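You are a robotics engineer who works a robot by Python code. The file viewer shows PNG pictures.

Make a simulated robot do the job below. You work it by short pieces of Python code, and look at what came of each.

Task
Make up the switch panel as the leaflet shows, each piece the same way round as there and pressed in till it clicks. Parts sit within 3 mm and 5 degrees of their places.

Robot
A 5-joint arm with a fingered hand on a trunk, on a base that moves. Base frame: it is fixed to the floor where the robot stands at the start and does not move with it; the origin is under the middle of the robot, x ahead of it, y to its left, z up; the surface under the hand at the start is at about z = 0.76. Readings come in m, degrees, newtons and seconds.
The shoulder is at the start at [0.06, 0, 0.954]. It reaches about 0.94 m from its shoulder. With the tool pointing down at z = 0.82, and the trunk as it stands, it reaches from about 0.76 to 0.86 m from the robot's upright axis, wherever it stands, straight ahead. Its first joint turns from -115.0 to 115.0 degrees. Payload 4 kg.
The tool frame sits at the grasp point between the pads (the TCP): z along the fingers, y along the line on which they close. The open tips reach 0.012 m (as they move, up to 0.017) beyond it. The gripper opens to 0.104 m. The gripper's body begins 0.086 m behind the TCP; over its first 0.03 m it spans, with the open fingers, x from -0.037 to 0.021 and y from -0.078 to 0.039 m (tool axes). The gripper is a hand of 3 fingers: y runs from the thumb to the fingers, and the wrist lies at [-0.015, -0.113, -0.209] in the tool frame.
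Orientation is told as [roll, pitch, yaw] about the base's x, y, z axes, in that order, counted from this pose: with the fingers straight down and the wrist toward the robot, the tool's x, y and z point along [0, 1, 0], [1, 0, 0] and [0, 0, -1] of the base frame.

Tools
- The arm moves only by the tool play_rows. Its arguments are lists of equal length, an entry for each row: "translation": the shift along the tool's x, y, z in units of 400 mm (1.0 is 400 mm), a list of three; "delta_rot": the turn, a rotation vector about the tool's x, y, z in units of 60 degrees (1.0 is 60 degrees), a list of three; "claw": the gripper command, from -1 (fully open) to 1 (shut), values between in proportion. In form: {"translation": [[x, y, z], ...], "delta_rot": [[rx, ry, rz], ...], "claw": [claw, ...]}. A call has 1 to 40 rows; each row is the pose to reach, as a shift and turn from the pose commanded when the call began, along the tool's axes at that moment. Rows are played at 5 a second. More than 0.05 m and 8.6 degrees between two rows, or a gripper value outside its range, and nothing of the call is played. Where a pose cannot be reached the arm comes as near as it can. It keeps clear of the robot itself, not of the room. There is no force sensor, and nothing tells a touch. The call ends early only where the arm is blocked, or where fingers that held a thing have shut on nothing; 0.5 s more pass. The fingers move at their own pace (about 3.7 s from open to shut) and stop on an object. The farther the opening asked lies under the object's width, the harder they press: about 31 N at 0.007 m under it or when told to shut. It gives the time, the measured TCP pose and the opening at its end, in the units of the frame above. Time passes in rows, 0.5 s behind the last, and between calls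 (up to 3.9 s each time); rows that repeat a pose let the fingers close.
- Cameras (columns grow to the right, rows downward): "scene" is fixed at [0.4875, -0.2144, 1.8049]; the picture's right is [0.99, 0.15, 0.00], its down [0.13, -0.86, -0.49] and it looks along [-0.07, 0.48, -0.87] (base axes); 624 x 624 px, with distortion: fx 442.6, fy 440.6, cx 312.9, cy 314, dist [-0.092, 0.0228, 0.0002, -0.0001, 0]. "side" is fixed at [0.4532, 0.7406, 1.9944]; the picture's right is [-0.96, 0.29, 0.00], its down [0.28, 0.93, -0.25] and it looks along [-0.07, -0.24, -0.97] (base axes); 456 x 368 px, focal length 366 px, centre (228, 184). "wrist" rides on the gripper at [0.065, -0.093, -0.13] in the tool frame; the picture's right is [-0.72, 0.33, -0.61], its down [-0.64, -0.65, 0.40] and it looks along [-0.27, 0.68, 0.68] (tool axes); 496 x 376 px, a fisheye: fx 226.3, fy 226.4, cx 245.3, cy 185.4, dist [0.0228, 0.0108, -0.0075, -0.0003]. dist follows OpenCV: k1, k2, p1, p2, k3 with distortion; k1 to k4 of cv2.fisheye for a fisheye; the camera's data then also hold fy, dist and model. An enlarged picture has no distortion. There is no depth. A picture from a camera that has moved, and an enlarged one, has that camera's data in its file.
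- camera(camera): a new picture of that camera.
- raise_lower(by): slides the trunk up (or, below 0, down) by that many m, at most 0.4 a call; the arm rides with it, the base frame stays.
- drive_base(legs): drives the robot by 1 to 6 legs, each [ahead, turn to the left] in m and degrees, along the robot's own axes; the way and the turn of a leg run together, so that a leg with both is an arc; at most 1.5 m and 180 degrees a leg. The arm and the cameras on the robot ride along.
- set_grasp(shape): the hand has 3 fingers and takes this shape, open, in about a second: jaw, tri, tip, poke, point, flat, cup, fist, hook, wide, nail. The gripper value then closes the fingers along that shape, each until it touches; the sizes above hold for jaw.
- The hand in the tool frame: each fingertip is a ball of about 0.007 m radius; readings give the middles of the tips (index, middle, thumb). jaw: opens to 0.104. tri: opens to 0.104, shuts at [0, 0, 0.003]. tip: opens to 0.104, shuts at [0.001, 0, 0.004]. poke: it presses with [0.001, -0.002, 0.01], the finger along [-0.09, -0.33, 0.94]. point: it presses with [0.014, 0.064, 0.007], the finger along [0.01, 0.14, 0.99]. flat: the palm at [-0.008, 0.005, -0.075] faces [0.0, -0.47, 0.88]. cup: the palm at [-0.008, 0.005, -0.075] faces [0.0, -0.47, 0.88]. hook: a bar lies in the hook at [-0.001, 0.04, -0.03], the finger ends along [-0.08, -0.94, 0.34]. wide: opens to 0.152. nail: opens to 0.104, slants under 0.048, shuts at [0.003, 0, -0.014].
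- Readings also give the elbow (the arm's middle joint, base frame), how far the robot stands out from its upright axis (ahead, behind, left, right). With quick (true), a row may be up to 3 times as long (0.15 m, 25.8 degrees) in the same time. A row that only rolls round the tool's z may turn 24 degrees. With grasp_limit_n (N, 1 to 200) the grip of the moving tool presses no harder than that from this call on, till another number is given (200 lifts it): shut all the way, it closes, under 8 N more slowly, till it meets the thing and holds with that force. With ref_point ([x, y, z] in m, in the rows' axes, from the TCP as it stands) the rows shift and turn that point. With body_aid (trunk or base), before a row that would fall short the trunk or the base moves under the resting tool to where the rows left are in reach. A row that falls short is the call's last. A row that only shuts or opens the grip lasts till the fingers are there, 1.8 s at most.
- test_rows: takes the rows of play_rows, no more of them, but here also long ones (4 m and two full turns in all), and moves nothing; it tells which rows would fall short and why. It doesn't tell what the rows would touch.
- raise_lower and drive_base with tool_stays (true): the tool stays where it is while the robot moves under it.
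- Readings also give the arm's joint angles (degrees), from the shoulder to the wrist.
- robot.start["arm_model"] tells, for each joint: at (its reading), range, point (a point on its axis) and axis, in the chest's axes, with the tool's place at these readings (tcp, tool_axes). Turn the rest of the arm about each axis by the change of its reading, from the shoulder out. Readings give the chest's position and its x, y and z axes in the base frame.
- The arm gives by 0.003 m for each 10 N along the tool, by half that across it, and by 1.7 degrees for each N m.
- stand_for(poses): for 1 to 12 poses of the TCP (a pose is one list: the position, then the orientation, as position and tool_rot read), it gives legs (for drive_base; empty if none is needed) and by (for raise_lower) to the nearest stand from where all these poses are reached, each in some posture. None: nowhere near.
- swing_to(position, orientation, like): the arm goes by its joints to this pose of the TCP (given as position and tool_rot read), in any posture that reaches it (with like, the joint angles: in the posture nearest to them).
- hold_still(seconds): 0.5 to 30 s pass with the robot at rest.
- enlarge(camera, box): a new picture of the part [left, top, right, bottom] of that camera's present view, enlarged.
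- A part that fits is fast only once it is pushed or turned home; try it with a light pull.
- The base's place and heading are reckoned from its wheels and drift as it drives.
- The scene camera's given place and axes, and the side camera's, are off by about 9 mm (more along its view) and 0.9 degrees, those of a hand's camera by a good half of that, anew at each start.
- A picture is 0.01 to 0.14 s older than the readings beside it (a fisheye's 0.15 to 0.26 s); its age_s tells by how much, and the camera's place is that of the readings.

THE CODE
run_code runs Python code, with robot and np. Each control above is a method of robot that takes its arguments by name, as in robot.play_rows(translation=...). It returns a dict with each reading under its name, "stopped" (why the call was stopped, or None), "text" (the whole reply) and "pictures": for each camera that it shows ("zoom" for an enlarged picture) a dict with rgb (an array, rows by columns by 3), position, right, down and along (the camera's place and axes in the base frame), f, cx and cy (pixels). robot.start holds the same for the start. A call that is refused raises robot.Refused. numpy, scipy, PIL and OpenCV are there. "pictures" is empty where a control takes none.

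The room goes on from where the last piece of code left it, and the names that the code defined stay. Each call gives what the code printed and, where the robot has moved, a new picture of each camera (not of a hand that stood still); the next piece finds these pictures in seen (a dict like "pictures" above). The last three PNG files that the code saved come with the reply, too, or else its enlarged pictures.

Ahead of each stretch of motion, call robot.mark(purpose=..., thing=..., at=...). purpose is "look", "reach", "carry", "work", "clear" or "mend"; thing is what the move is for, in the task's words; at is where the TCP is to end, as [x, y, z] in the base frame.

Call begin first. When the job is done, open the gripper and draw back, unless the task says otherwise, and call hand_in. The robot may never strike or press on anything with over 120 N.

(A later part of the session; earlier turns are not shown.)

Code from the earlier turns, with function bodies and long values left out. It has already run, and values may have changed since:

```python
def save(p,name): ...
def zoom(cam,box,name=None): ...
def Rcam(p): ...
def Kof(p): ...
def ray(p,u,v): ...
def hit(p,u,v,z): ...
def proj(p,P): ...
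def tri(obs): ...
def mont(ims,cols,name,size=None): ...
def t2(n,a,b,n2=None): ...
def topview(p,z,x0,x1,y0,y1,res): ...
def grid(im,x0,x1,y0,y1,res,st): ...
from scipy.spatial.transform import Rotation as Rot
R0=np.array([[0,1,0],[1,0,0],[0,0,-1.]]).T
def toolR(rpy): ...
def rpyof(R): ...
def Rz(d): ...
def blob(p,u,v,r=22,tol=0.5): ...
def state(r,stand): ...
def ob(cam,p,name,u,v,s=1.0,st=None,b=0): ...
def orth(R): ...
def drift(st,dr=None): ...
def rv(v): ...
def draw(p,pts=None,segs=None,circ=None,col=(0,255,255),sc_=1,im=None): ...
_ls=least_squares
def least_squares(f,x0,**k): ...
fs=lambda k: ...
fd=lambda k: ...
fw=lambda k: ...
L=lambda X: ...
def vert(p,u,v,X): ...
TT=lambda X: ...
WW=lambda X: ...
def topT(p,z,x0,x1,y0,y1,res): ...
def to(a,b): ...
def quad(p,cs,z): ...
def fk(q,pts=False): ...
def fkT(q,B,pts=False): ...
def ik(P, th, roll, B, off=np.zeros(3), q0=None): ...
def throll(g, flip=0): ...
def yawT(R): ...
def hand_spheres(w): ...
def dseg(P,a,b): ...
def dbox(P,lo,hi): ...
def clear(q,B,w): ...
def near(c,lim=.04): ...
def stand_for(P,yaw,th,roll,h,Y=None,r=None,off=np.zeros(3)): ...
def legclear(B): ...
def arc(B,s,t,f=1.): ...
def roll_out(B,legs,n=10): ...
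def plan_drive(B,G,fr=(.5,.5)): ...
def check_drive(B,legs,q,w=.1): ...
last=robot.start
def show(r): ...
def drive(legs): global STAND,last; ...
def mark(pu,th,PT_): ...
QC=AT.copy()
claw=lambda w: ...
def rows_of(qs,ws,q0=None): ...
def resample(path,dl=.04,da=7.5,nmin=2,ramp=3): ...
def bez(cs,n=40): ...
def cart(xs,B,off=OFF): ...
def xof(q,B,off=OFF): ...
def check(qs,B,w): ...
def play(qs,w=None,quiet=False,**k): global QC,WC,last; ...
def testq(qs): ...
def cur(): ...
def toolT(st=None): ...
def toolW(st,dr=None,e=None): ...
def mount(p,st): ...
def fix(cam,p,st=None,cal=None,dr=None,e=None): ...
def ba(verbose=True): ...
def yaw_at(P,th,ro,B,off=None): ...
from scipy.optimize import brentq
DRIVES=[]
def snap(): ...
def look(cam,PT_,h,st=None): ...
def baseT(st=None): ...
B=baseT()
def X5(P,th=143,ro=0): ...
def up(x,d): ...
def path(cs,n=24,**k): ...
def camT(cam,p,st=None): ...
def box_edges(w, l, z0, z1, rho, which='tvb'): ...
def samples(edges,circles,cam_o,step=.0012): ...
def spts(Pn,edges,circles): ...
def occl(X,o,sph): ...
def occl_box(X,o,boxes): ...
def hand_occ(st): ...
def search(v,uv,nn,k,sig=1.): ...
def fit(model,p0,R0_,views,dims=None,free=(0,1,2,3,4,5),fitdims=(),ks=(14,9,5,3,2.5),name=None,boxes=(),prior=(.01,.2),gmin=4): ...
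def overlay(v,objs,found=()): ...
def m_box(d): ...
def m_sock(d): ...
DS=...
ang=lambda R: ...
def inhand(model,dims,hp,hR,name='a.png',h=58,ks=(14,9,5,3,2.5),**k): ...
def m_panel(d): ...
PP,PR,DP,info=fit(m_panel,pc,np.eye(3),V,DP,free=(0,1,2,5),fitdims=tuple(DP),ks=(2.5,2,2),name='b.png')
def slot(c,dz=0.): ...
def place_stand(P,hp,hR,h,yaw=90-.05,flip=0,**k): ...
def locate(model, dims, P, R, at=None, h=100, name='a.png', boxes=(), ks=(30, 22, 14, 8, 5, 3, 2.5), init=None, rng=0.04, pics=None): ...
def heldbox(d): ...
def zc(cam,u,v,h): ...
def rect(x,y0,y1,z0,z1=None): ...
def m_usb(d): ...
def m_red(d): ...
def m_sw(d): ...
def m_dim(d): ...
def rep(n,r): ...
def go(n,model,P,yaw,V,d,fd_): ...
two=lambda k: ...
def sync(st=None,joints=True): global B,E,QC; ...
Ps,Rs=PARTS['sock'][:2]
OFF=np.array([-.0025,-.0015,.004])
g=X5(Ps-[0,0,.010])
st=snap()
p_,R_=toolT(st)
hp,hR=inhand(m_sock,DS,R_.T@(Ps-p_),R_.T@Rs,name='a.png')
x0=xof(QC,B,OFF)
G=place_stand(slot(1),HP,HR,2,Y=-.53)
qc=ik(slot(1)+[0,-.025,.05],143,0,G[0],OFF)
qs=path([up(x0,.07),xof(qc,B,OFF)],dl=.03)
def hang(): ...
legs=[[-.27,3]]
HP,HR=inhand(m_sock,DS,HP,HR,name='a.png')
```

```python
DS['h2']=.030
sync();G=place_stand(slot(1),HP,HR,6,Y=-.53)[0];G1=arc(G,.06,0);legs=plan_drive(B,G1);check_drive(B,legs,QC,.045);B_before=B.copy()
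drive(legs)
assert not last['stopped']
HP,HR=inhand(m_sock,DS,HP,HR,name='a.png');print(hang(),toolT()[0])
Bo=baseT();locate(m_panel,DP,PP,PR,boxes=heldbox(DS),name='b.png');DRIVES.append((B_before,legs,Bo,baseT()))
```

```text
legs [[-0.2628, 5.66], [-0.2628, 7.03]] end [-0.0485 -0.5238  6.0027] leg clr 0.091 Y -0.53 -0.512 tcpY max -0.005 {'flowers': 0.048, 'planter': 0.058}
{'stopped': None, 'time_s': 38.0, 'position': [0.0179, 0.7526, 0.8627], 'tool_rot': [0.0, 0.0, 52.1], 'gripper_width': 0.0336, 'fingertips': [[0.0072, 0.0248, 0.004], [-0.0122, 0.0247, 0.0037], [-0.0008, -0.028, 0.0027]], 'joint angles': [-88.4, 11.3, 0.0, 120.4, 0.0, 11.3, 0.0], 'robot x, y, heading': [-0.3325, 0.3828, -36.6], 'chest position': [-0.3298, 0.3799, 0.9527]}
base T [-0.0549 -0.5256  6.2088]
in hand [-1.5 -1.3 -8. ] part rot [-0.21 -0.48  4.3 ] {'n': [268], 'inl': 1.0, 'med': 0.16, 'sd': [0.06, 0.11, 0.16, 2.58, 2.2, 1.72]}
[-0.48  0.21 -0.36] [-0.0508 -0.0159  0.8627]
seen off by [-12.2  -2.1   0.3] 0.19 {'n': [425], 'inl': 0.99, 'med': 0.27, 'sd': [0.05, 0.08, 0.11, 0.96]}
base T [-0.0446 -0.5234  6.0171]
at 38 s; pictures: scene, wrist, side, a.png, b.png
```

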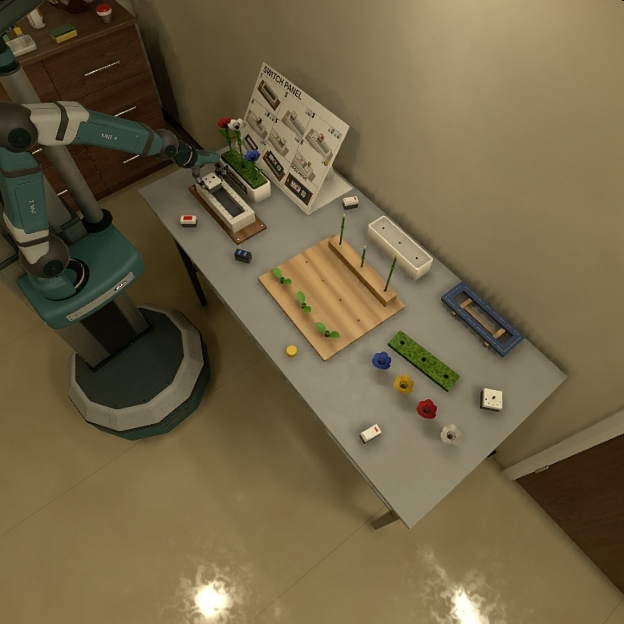

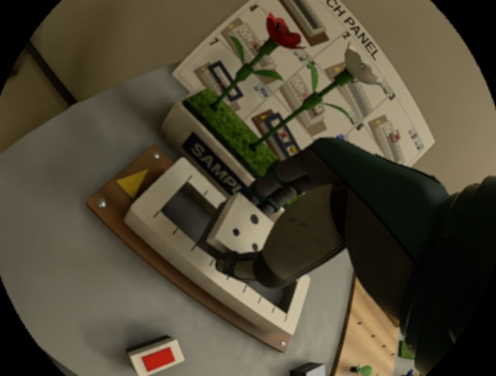

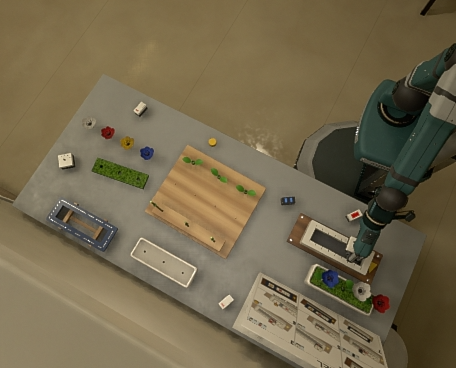

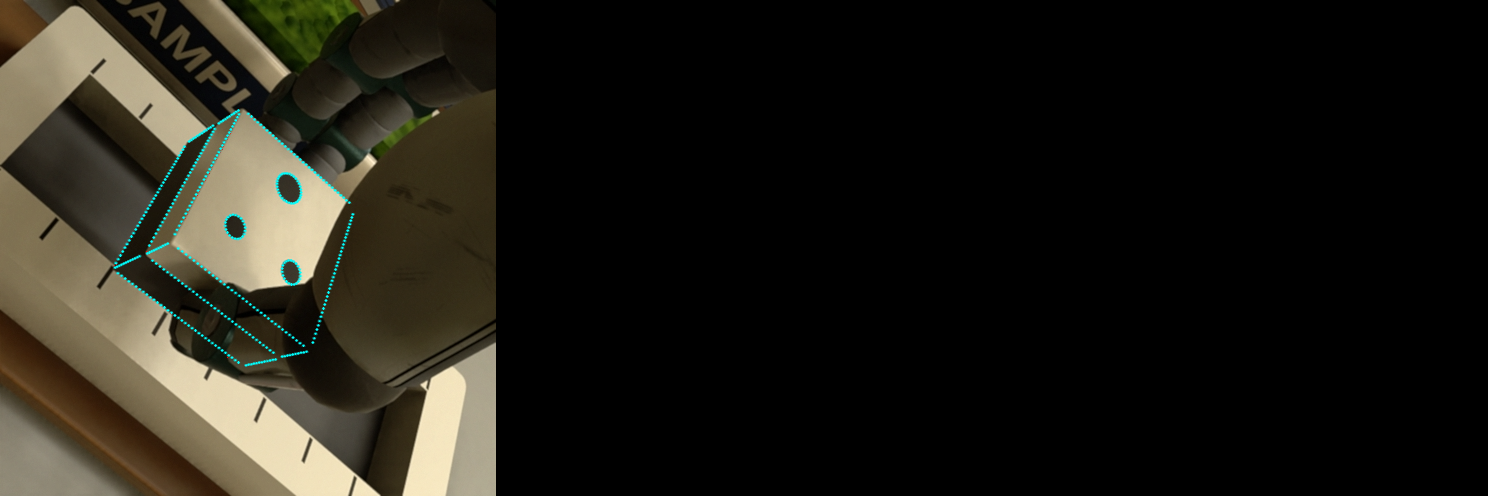

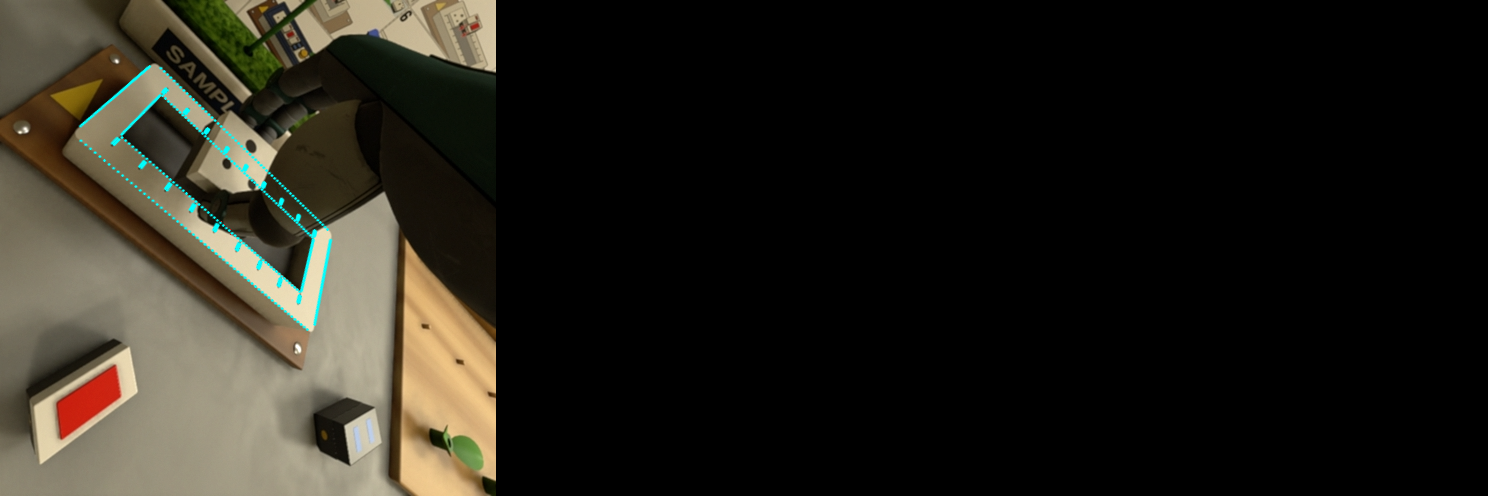

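```python
def part_yaw(P,B,flip=0):
    th,ro=throll(-HR[:,2],flip);return yawT(fkT(ik(P,th,ro,B,HP),B)[1]@HR)
sync();s_=brentq(lambda s:part_yaw(slot(1,.03),arc(B,s,-2))-yawT(PR),-.2,.2);legs=[[round(s_,4),-2]];check_drive(B,legs,QC,.045);B_before=B.copy()
drive(legs);assert not last['stopped']
Bo=baseT();locate(m_panel,DP,PP,PR,at=slot(2.5),h=80,boxes=heldbox(DS),name='b.png',rng=.01);DRIVES.append((B_before,legs,Bo,baseT()))
HP,HR=inhand(m_sock,DS,HP,HR,name='a.png');sync();print(hang(),part_yaw(slot(1,.03),B))
def virt(p,R):
    # the part's measured pose as a fixed offset from the model's tool
    global VP,VR
    pf,Rf=fkT(QC,B);VP,VR=Rf.T@(p-pf),Rf.T@R
def aim(P,R=None,wy=3.,dz=-.028):
    # best of the 5 joints: the part's lower edge exactly at its place, yaw weighed against tilt
    R=PR if R is None else R;o=VP+VR@[0,0,dz];Pb=P+np.array([0,0,dz])
    def f(x): e=Rot.from_matrix(fkT(ik(Pb,x[0],x[1],B,o,QC),B)[1]@VR@R.T).as_rotvec(degrees=True);return e*[3,1,wy]
    s=_ls(f,xof(QC,B)[3:]+.01,diff_step=1e-4);q=ik(Pb,*s.x,B,o,QC);print('left over (tilt x, tilt y, yaw)',(s.fun/[3,1,wy]).round(2));return q
def measure(model,dims,c,name='a.png',hw=62,free=(0,1,2,3,4,5),guess=None,boxes=(),ks=(10,6,4,3,2.5),fixed=True):
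    global HP,HR
    st=snap();p_,R_=toolT(st);oc=hand_occ(st);p0,Rr0=guess or (p_+R_@HP,R_@HR)
    vw=dict(camT('wrist',look('wrist',p0-[0,0,.012],hw,st),st),occ=oc);vp=dict(camT('wrist',look('wrist',(PP+slot(c))/2,100,st),st),occ=oc)
    pa,Ra,_,i1=fit(model,p0,Rr0,[vw],dims,ks=ks,boxes=boxes,free=free)
    bx=[(pa,Ra,[-dims['w']/2-.001,-dims['l']/2-.001,-.031],[dims['w']/2+.001,dims['l']/2+.001,.002])]+list(PLACED)
    pb,Rb,_,i2=fit(m_panel,PP,PR,[vp],DP,ks=(7,4,3),boxes=bx);pb,Rb,_,i2=fit(m_panel,pb,Rb,[vw,vp],DP,ks=(3,2.5),boxes=bx)
    if guess is None: HP,HR=R_.T@(pa-p_),R_.T@Ra
    Rw=PR@Rb.T@Ra;pw=PP+PR@Rb.T@(pa-pb);global TOOLM;TOOLM=(PP+PR@Rb.T@(p_-pb),PR@Rb.T@R_)
    out=lambda n,p,R,i:print(n,'top',((p-slot(c))*1e3).round(2),'low edge',((p+R@[0,0,-.028]-slot(c))*1e3).round(2),'rot',ang(PR.T@R),i['inl'],i['med'])
    out('wrist',pw,Rw,i1);print('   panel seen',((pb-PP)*1e3).round(1),ang(PR.T@Rb),i2['inl'],i2['med'])
    ims=[overlay(vw,[(model,dims,pa,Ra),(m_panel,DP,pb,Rb)])];pf,Rf=pw,Rw
    if fixed:
        V=[dict(camT(cm,look(cm,pw-[0,0,.012],h,st)),occ=oc) for cm,h in(('scene',26),('side',20))]
        pf,Rf,_,i3=fit(model,pw,Rw,V,dims,ks=(5,3,2.5),boxes=boxes,free=free);out('fixed',pf,Rf,i3)
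        ims+=[overlay(v,[(model,dims,pf,Rf)]) for v in V]
    mont(ims,3,name);return (pw,Rw),(pf,Rf)
PLACED=[]
p_,R_=toolT();virt(p_+R_@HP,R_@HR)
q=aim(slot(1,.030+.005)+[.0002,0,0]);g=xof(q,B,OFF);qs=path([up(g,.018),g],dl=.015);check(qs,B,.045)
mark('carry','socket',fkT(q,B)[0]);play(qs)
mw,mf=measure(m_sock,DS,1)
```

```text
legs [[-0.0641, -2]] end [-0.1084 -0.529   4.0171] leg clr 0.076 Y -0.529 -0.523 tcpY max -0.014 {'flowers': 0.054}
{'stopped': None, 'time_s': 39.2, 'position': [-0.02, 0.7793, 0.8623], 'tool_rot': [0.0, -0.1, 50.1], 'gripper_width': 0.0336, 'fingertips': [[0.0072, 0.0248, 0.004], [-0.0122, 0.0247, 0.0037], [0.0003, -0.0286, 0.002]], 'joint angles': [-88.4, 11.3, 0.0, 120.4, 0.0, 11.3, 0.0], 'robot x, y, heading': [-0.3805, 0.4153, -38.4], 'chest position': [-0.3809, 0.4205, 0.9545]}
base T [-0.1097 -0.5278  4.03  ]
seen off by [ 0.2  0.7 -0.1] 0.07 {'n': [345], 'inl': 0.97, 'med': 0.2, 'sd': [0.07, 0.06, 0.09, 0.82]}
base T [-0.1104 -0.5284  3.9641]
in hand [-0.9 -1.4 -8. ] part rot [-0.02 -0.48  0.88] {'n': [267], 'inl': 1.0, 'med': 0.16, 'sd': [0.06, 0.11, 0.17, 2.56, 2.0, 1.64]}
[-0.48  0.12 -1.52] 88.51574461840283
left over (tilt x, tilt y, yaw) [ 0.   -0.82 -0.06]
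5 rows; clearance {'flowers': 0.037, 'planter': 0.038} joint margin [ 24.  30.  27. 104. 171.]
{'stopped': None, 'time_s': 40.6, 'position': [0.0047, 0.7891, 0.8364], 'tool_rot': [-0.4, -0.3, 49.1], 'gripper_width': 0.0336, 'fingertips': [[0.0072, 0.0248, 0.004], [-0.0122, 0.0247, 0.0037], [-0.0003, -0.0275, 0.0036]], 'joint angles': [-86.8, 17.2, 0.0, 117.4, 0.0, 8.0, -0.7], 'robot x, y, heading': [-0.3804, 0.4153, -38.4], 'chest position': [-0.3807, 0.4203, 0.9545]}
wrist top [-1.63  0.76 35.99] low edge [-3.12  1.35  8.03] rot [1.23 3.05 0.71] 0.75 0.31
   panel seen [ 0.4 -0.5 -0.4] [ 0.21 -0.04 -0.15] 0.98 0.15
fixed top [-0.7   1.33 34.26] low edge [-0.42  1.5   6.26] rot [ 0.34 -0.57  0.33] 0.95 0.25
at 41 s; pictures: scene, wrist, side, b.png, a.png
```

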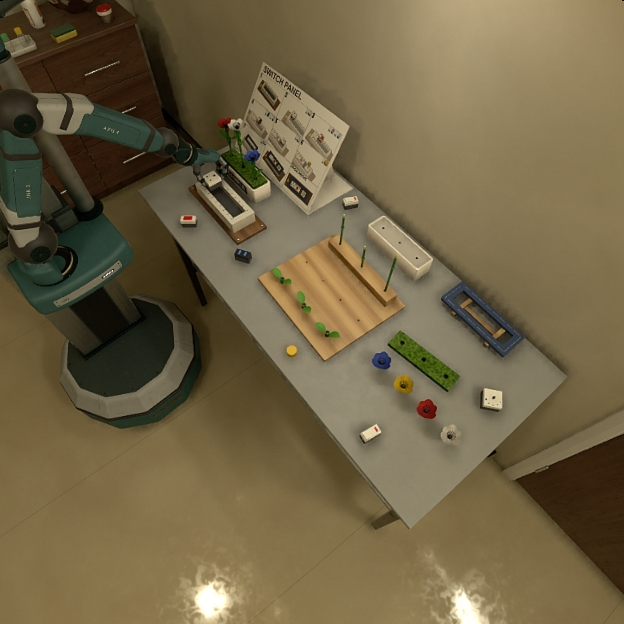

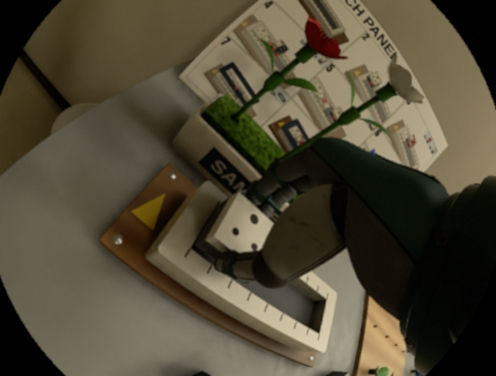

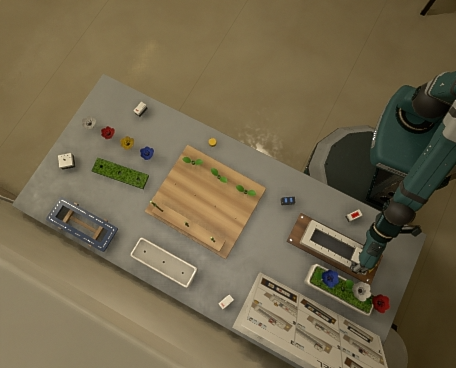

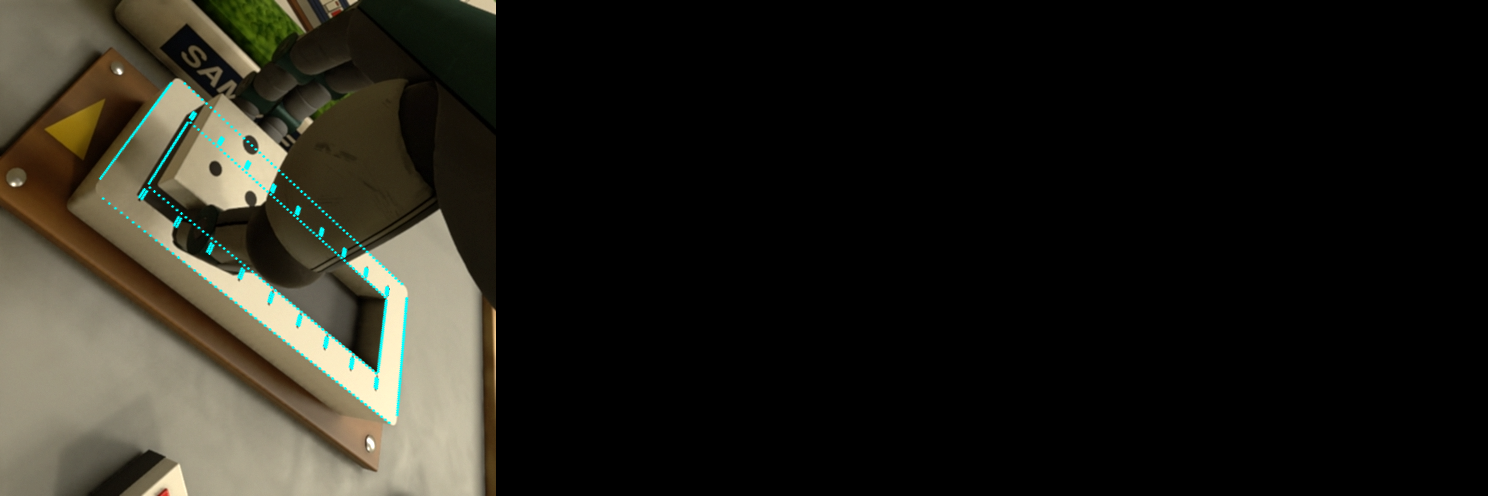

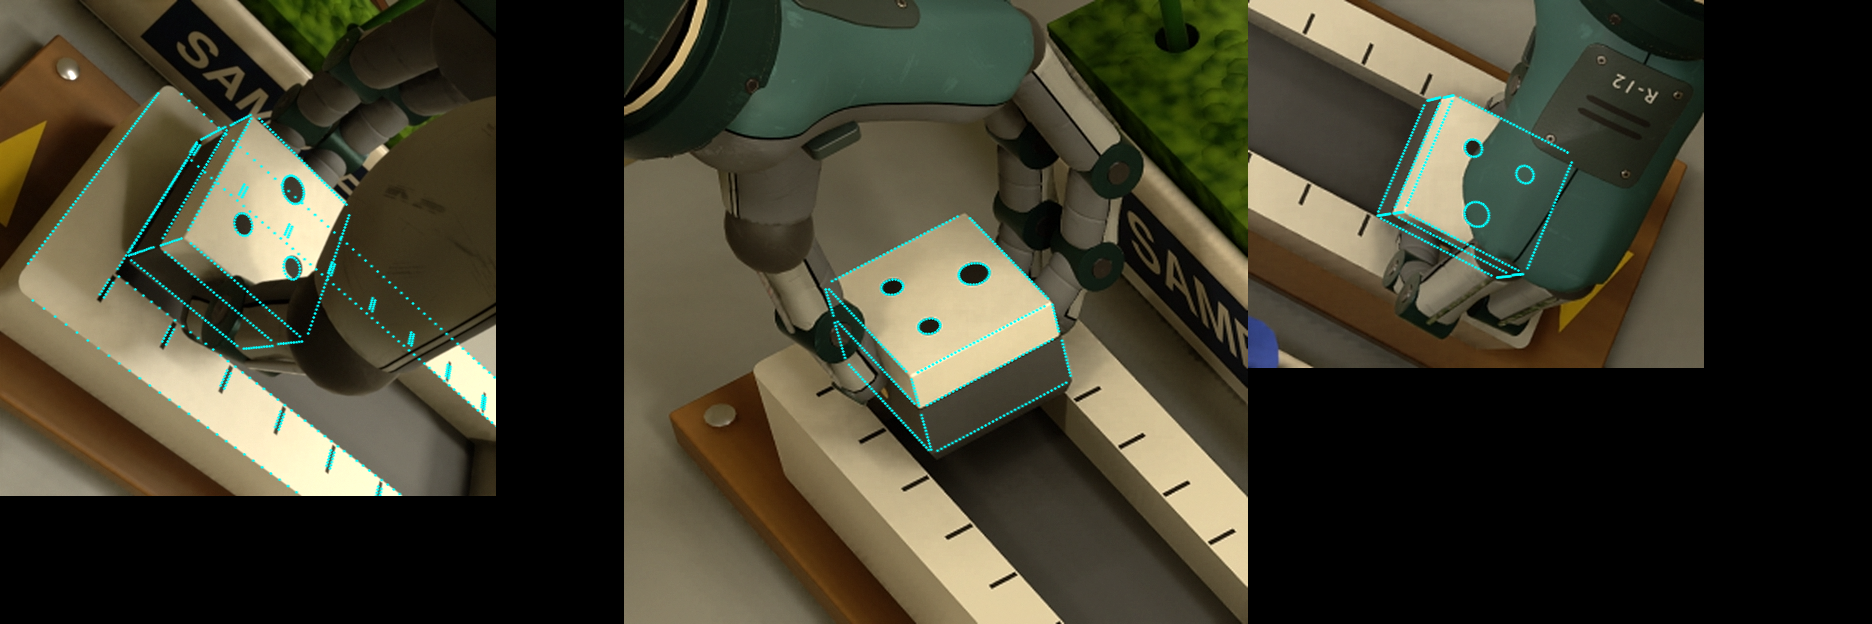

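```python
def meas(model,dims,c,guess,name='a.png',free=(0,1,2,3,4,5),ks=(9,6,4,3,2.5),boxes=None,wrist=True,occ=True):
    st=snap();oc=hand_occ(st) if occ else None;p0,Rr0=guess
    boxes=RIM+PLACED if boxes is None else boxes
    V=[dict(camT(cm,look(cm,p0-[0,0,.008],h,st)),occ=oc) for cm,h in(('scene',22),('side',18))]
    p,R,_,i=fit(model,p0,Rr0,V,dims,ks=ks,boxes=boxes,free=free)
    print('top',((p-slot(c))*1e3).round(2),'low edge',((p+R@[0,0,-.028]-slot(c))*1e3).round(2),'rot',ang(PR.T@R),i)
    ims=[overlay(v,[(model,dims,p,R)]) for v in V]
    if wrist: vw=camT('wrist',look('wrist',p-[0,0,.01],60,st),st);ims.append(np.clip(vw['rgb']*1.3,0,255).astype(np.uint8))
    mont(ims,3,name);global LASTV;LASTV=V;return p,R
a_,b_=DP['sl']/2,DP['sw']/2
RIM=[(PP,PR,[-.111,-.041,-.04],[.111,-b_,0]),(PP,PR,[-.111,b_,-.04],[.111,.041,0]),(PP,PR,[-.111,-.041,-.04],[-a_,.041,0]),(PP,PR,[a_,-.041,-.04],[.111,.041,0])]
sync();virt(*mf)
q=aim(slot(1,.033)+[.0002,0,0]);g=xof(q,B,OFF)
qs=cart([up(g,d) for d in(.0005,0,-.001,-.003,-.006,-.009,-.011)],B,OFF)
mark('work','socket',fkT(qs[-1],B)[0]);play(qs)
m=meas(m_sock,DS,1,(slot(1,.022),PR))
```

```text
left over (tilt x, tilt y, yaw) [ 0.   -0.37 -0.03]
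{'stopped': None, 'time_s': 42.2, 'position': [0.0033, 0.786, 0.8266], 'tool_rot': [-0.1, 0.0, 48.5], 'gripper_width': 0.0336, 'fingertips': [[0.0072, 0.0248, 0.004], [-0.0122, 0.0247, 0.0037], [-0.0003, -0.0275, 0.0036]], 'joint angles': [-86.7, 18.3, 0.0, 117.9, 0.0, 6.8, -0.1], 'robot x, y, heading': [-0.3804, 0.4153, -38.4], 'chest position': [-0.3809, 0.4202, 0.9546]}
top [ 0.28 -0.15 24.85] low edge [ 0.03  0.05 -3.14] rot [ 0.4   0.53 -0.21] {'n': [311, 169], 'inl': 0.96, 'med': 0.31, 'sd': [0.04, 0.03, 0.05, 2.67, 1.8, 2.13]}
at 42 s; pictures: scene, wrist, side, a.png
```

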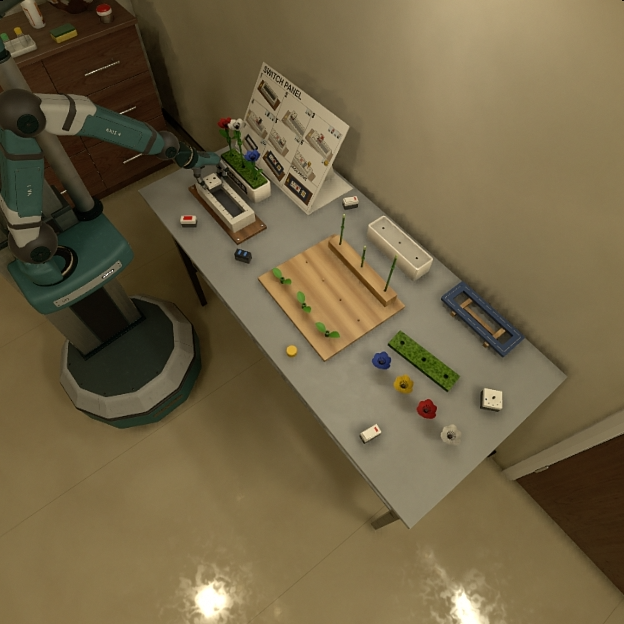

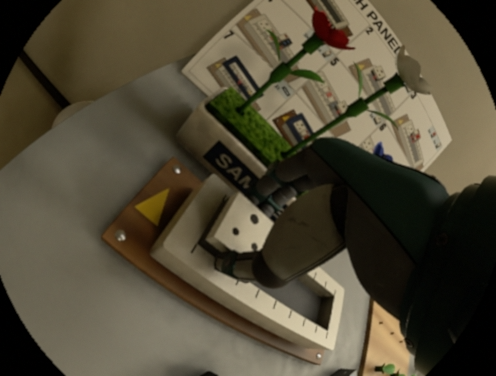

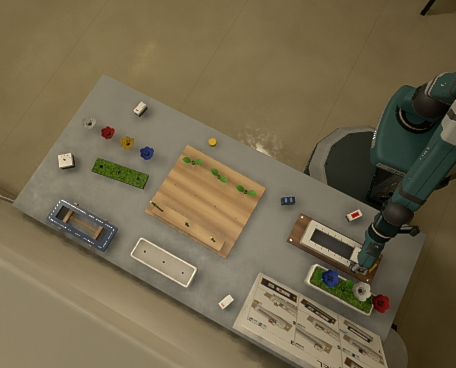

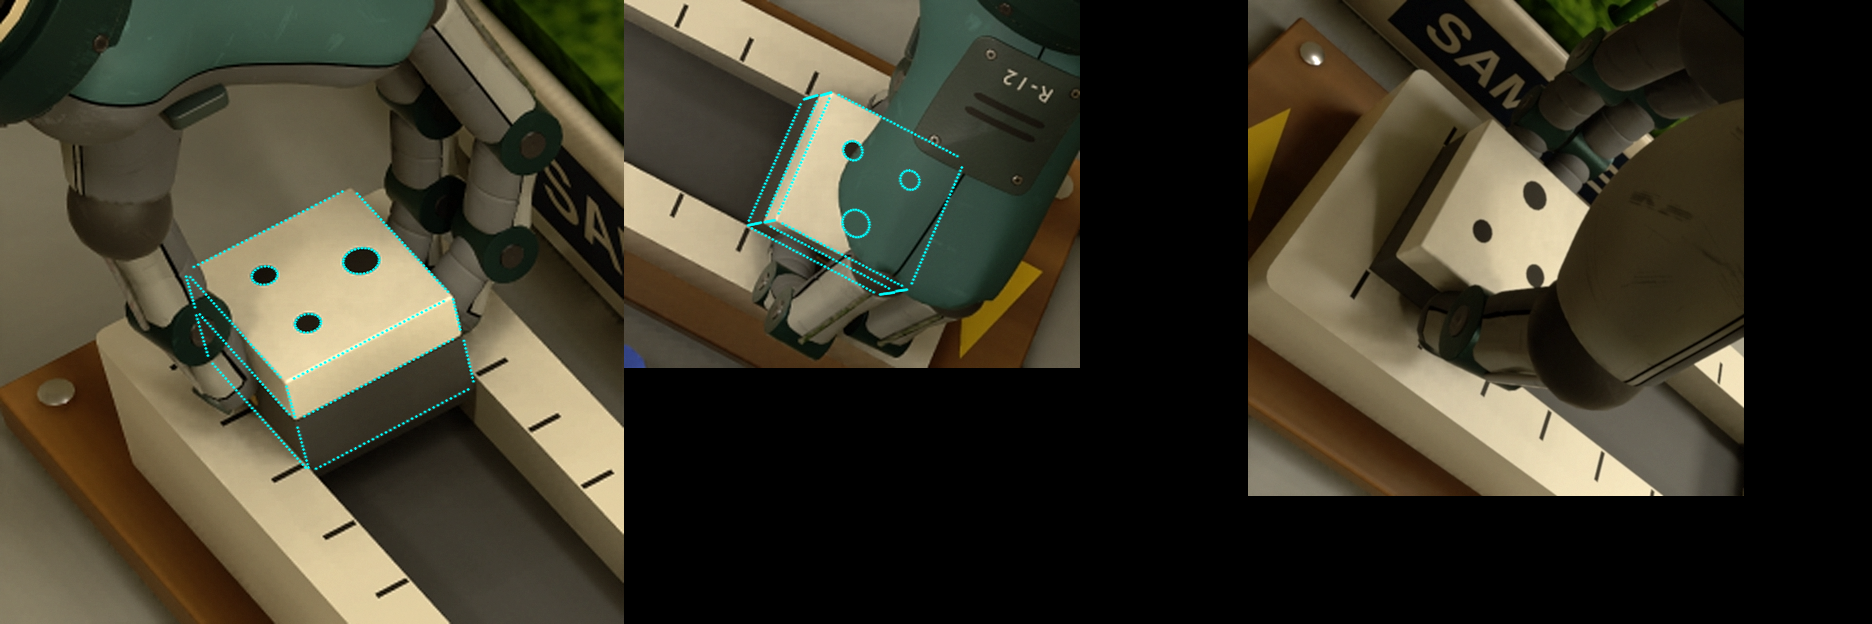

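```python
g=xof(QC,B,OFF);play(cart([up(g,-.0015),up(g,-.003)],B,OFF))
m=meas(m_sock,DS,1,(m[0]-[0,0,.002],m[1]),name='a.png')
play([QC],.056)
m=meas(m_sock,DS,1,m,name='b.png',ks=(20,14,9,6,4,3))
```

```text
{'stopped': None, 'time_s': 42.8, 'position': [0.0046, 0.7872, 0.8231], 'tool_rot': [0.0, 0.0, 48.5], 'gripper_width': 0.0336, 'fingertips': [[0.0072, 0.0248, 0.004], [-0.0122, 0.0247, 0.0037], [-0.0015, -0.0273, 0.0027]], 'joint angles': [-86.8, 18.5, 0.0, 118.0, 0.0, 6.4, -0.1], 'robot x, y, heading': [-0.3804, 0.4153, -38.4], 'chest position': [-0.3807, 0.4203, 0.9545]}
top [ 0.46 -0.03 21.97] low edge [ 0.37  0.08 -6.03] rot [0.22 0.17 0.52] {'n': [295, 141], 'inl': 0.99, 'med': 0.27, 'sd': [0.04, 0.03, 0.05, 2.55, 1.68, 1.77]}
{'stopped': None, 'time_s': 44.1, 'position': [0.0041, 0.7877, 0.8211], 'tool_rot': [-0.1, 0.0, 48.5], 'gripper_width': 0.06, 'fingertips': [[0.0052, 0.0362, 0.0043], [-0.0108, 0.0388, 0.0034], [0.0003, -0.0375, 0.0034]], 'joint angles': [-86.8, 18.7, 0.0, 118.1, 0.0, 6.3, -0.1], 'robot x, y, heading': [-0.3804, 0.4153, -38.4], 'chest position': [-0.3808, 0.4203, 0.9545]}
top [-3.23  0.13 21.98] low edge [ 2.04  1.85 -5.47] rot [  4.37 -10.56  -4.59] {'n': [185, 54], 'inl': 0.72, 'med': 0.57, 'sd': [0.17, 0.08, 0.16, 4.45, 3.0, 3.37]}
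at 44 s; pictures: scene, wrist, side, a.png, b.png
```

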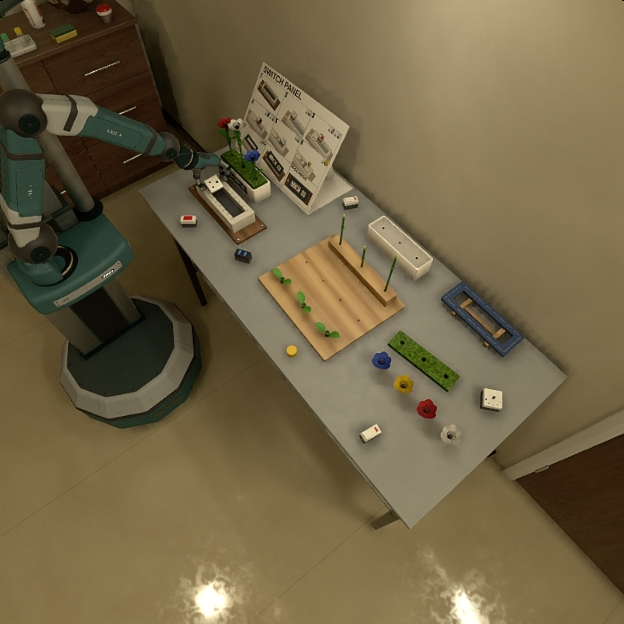

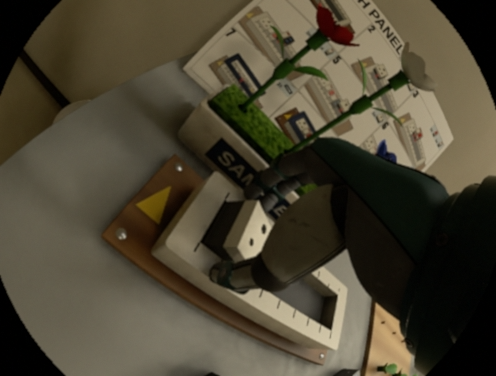

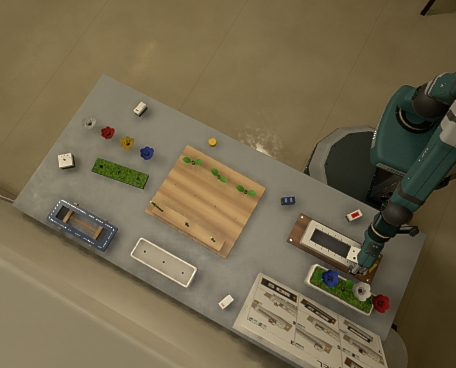

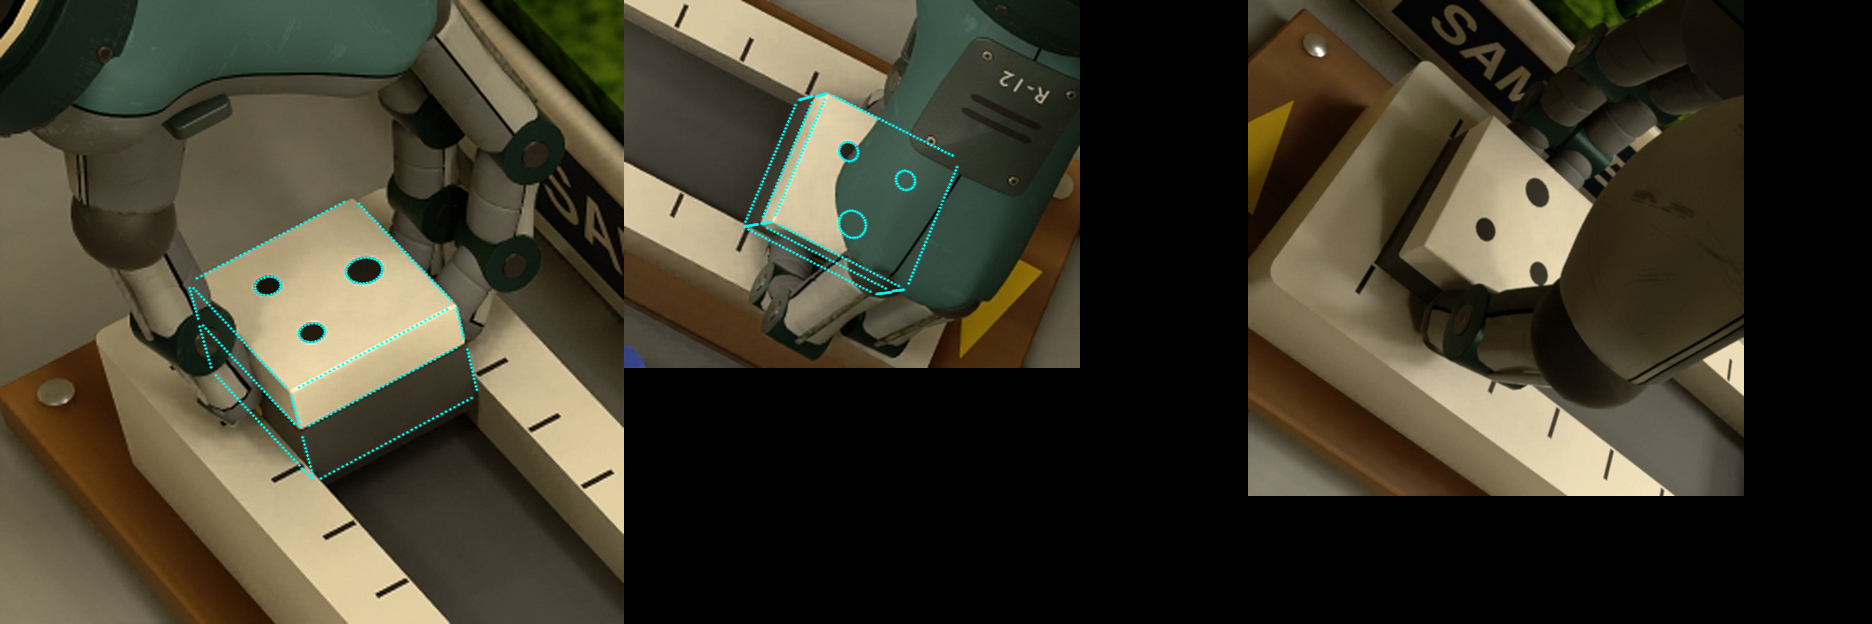

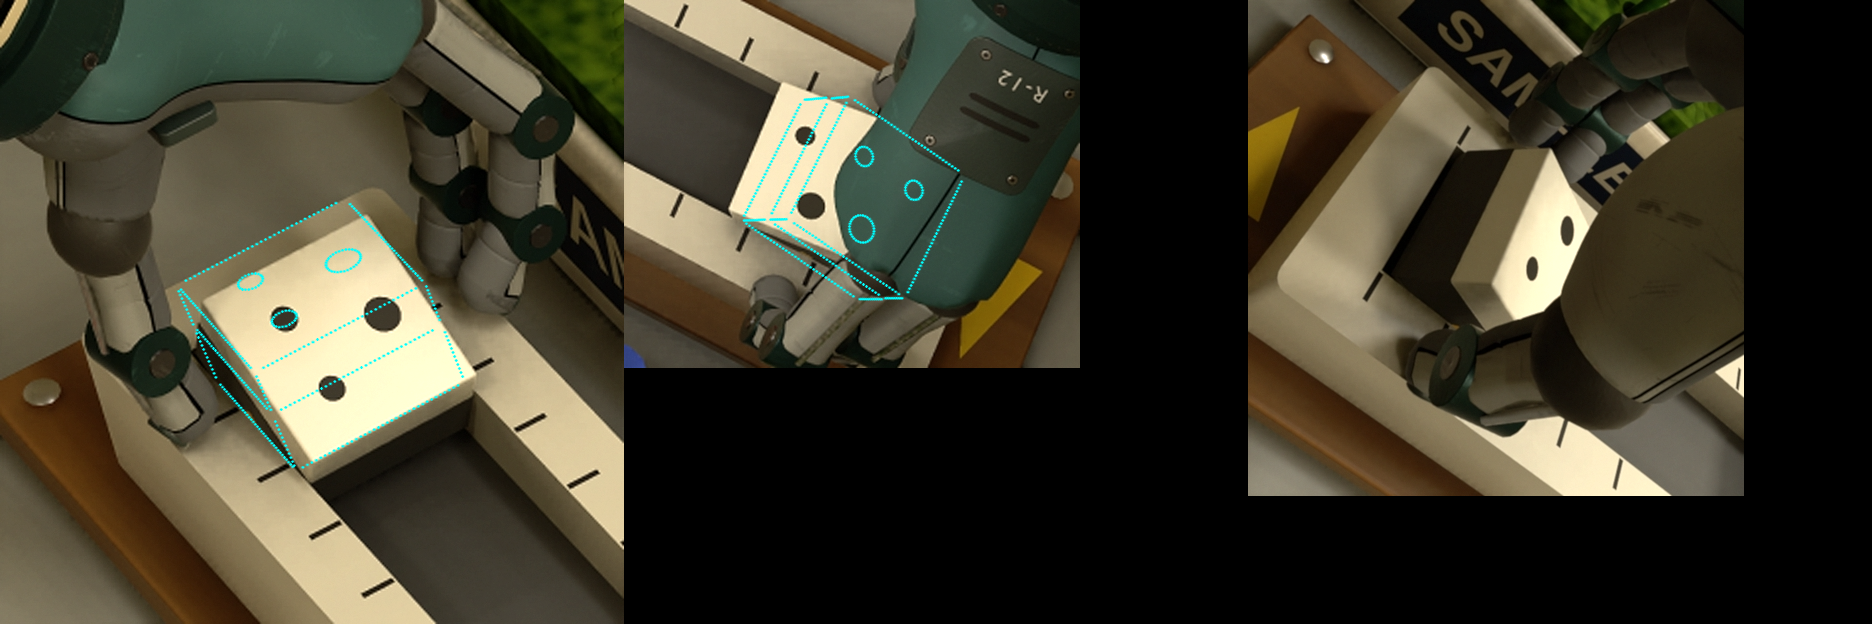

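```python
Ry=lambda d:Rot.from_euler('y',d,degrees=True).as_matrix()
V=LASTV
A_=tri([(V[0],383,314),(V[1],811-624,206)]);C_=tri([(V[0],331.5,388),(V[1],805-624,136)]);print((A_[0]-slot(1))*1e3,(C_[0]-slot(1))*1e3,A_[1],C_[1])
R_g=PR@Ry(20);m=meas(m_sock,DS,1,(A_[0]-R_g@[0,DS['ya'],0],R_g))
for x in(-.0223,.0223):
    for z in(0,-.028): print(x,z,((m[0]+m[1]@[x,0,z]-slot(1))*1e3).round(1))
```

```text
[12.7833 11.5686 18.1265] [21.5785 -8.3455 13.9212] [0.0001, 0.0001] [0.0001, 0.0001]
top [12.85 -0.03 18.  ] low edge [ 0.67 -0.15 -7.21] rot [ 0.17 25.78  1.04] {'n': [343, 146], 'inl': 0.99, 'med': 0.18, 'sd': [0.04, 0.02, 0.04, 2.6, 3.2, 1.84]}
-0.0223 0 [-7.2 -0.4 27.7]
-0.0223 -0.028 [-19.4  -0.5   2.5]
0.0223 0 [32.9  0.3  8.3]
0.0223 -0.028 [ 20.8   0.2 -16.9]
at 44 s; pictures: a.png
```

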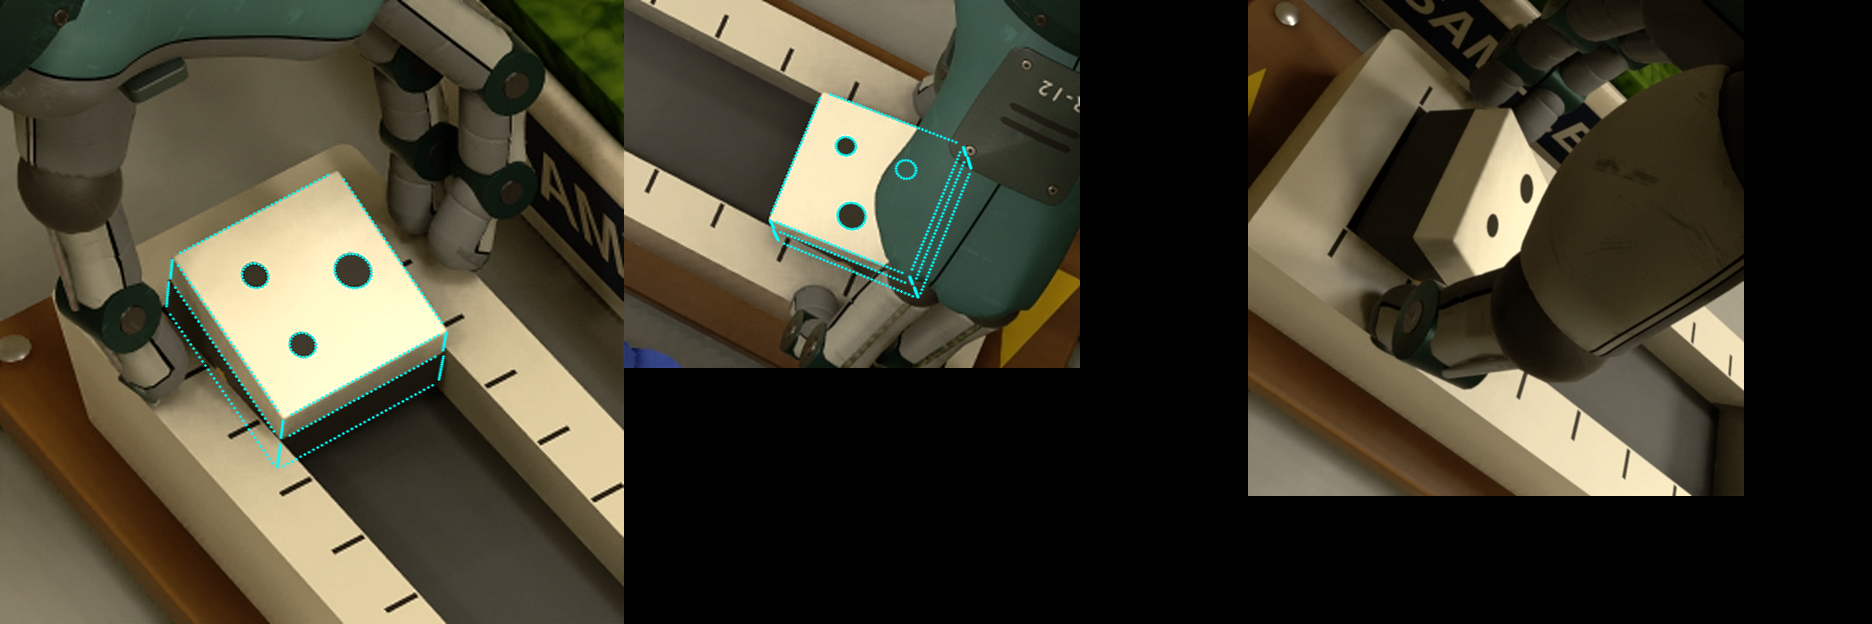

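```python
def toolfix(c=2.5,boxes=(),name=None):
    # true tool pose from the wrist camera's view of the panel
    global B,E
    st=snap();p_,R_=toolT(st);vp=dict(camT('wrist',look('wrist',(PP+slot(c))/2,100,st),st),occ=hand_occ(st))
    pb,Rb,_,i2=fit(m_panel,PP,PR,[vp],DP,ks=(7,4,3,2.5),boxes=list(boxes)+PLACED,name=name,free=(0,1,2,5))
    B=baseT(st);pt=PP+PR@Rb.T@(p_-pb);E=pt-fkT(QC,B)[0];print('panel seen',((pb-PP)*1e3).round(1),i2['inl'],'E',(E*1e3).round(1),'tcp',((pt-slot(c))*1e3).round(1));return pt
pbox=lambda m,d:(m[0],m[1],[-d['w']/2,-d['l']/2,-.03],[d['w']/2,d['l']/2,.0005])
print(QC,last['joint angles']);sync();toolfix(1,[pbox(m,DS)])
OFF=np.array([-.002,.0,.0037])  # middle between index and middle finger tips
tipX=lambda c,x,z,y=0:X5(slot(c,z)+[x,y,0])
x0=xof(QC,B,OFF);a=tipX(1,.005+.0085,.041)
qs=cart([up(x0,d) for d in(.004,.012,.022,.031)],B,OFF)+cart(np.linspace(up(x0,.034),a,10),B,OFF);check(qs,B,.056)
mark('mend','socket',slot(1,.03));play(qs,[.056]*3+[0]*11)
```

```text
[-86.703   18.7969   0.     118.045    0.       6.0956  -0.3651] [-86.8, 18.7, 0.0, 118.1, 0.0, 6.3, -0.1]
panel seen [ 0.2  0.  -0.6] 0.99 E [ 0.1 -0.6  0.3] tcp [-1.8  0.4 12.8]
14 rows; clearance {'flowers': 0.035, 'planter': 0.031} joint margin [ 25.  33.  29. 103. 172.]
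{'stopped': 'stopped in row 3: the held thing left the tool; the commanded pose is now the measured one', 'time_s': 45.1, 'position': [0.0037, 0.7874, 0.8412], 'tool_rot': [-0.1, 0.1, 48.5], 'gripper_width': 0.0561, 'fingertips': [[0.0059, 0.0351, 0.0037], [-0.0109, 0.0353, 0.0039], [0.0003, -0.0375, 0.0034]], 'joint angles': [-86.7, 16.6, 0.0, 117.2, 0.0, 9.4, -0.1], 'robot x, y, heading': [-0.3804, 0.4153, -38.4], 'chest position': [-0.3807, 0.4203, 0.9545]}
['stopped in row 3: the held thing left the tool; the commanded pose is now the measured one']
Traceback (most recent call last):
  File "code36", line 14, in <module>
    mark('mend','socket',slot(1,.03));play(qs,[.056]*3+[0]*11)
                                      ~~~~^^^^^^^^^^^^^^^^^^^^
  File "code15", line 41, in play
    if last['stopped']: raise RuntimeError(last['stopped'])
                        ^^^^^^^^^^^^^^^^^^^^^^^^^^^^^^^^^^^
RuntimeError: stopped in row 3: the held thing left the tool; the commanded pose is now the measured one
at 45 s; pictures: scene, wrist, side, 165_zoom.png
```

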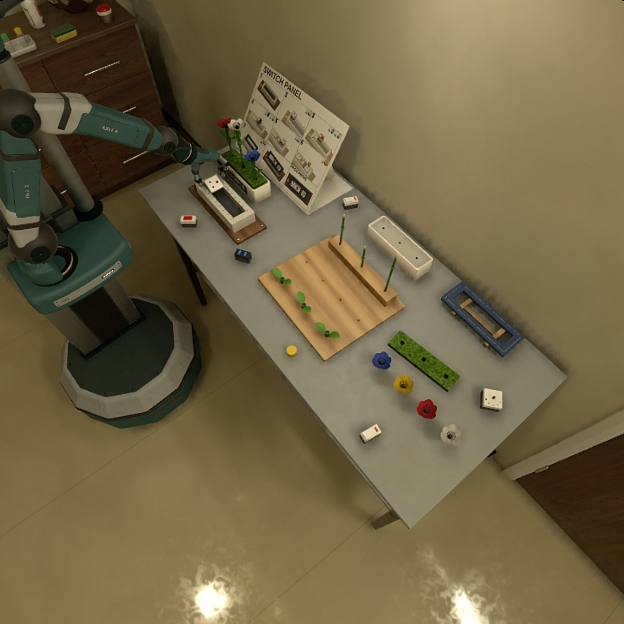

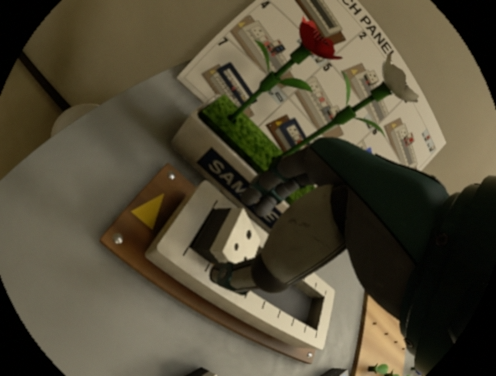

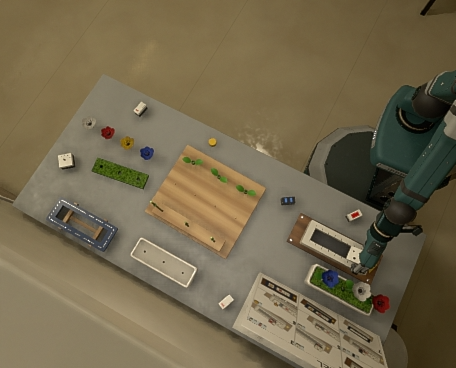

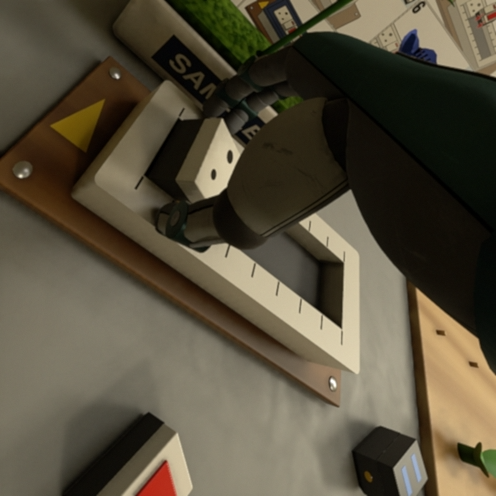

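```python
WC=.056;sync();toolfix(1,[pbox(m,DS)])
x0=xof(QC,B,OFF);a=tipX(1,.005+.0085,.040)
qs=cart([up(x0,d) for d in(.006,.012)],B,OFF)+cart(np.linspace(up(x0,.014),a,9),B,OFF)
play(qs,[.056]+[0]*10)
m=meas(m_sock,DS,1,m);pt=toolfix(1,[pbox(m,DS)])
def tipsT(c):
    pf,Rf=fkT(QC,B);return ((np.array(last['fingertips'])@Rf.T+pf+E-slot(c))*1e3).round(1)
print(tipsT(1))
```

```text
panel seen [-0.1 -0.6  0.2] 0.98 E [-0.7 -0.6  0.3] tcp [-1.5  0.5 32.1]
{'stopped': None, 'time_s': 47.8, 'position': [0.0143, 0.7789, 0.8541], 'tool_rot': [0.0, 0.1, 47.2], 'gripper_width': 0.0, 'fingertips': [[0.0062, 0.0039, 0.0046], [-0.0106, 0.0037, 0.0037], [0.0004, -0.0076, 0.0026]], 'joint angles': [-85.4, 15.2, 0.0, 116.7, 0.0, 11.1, 0.0], 'robot x, y, heading': [-0.3804, 0.4153, -38.4], 'chest position': [-0.3807, 0.4203, 0.9545]}
top [13.02  0.39 18.33] low edge [ 0.51 -0.11 -6.72] rot [-0.9  26.55  0.35] {'n': [296, 121], 'inl': 0.96, 'med': 0.2, 'sd': [0.05, 0.03, 0.06, 2.74, 3.56, 1.78]}
panel seen [0.9 1.  1.2] 1.0 E [-1.1 -0.6  0.6] tcp [11.1  0.  44. ]
[[ 4.9  4.  39.4]
 [21.7  3.6 40.3]
 [10.6 -7.6 41.4]]
at 48 s; pictures: scene, wrist, side, a.png
```

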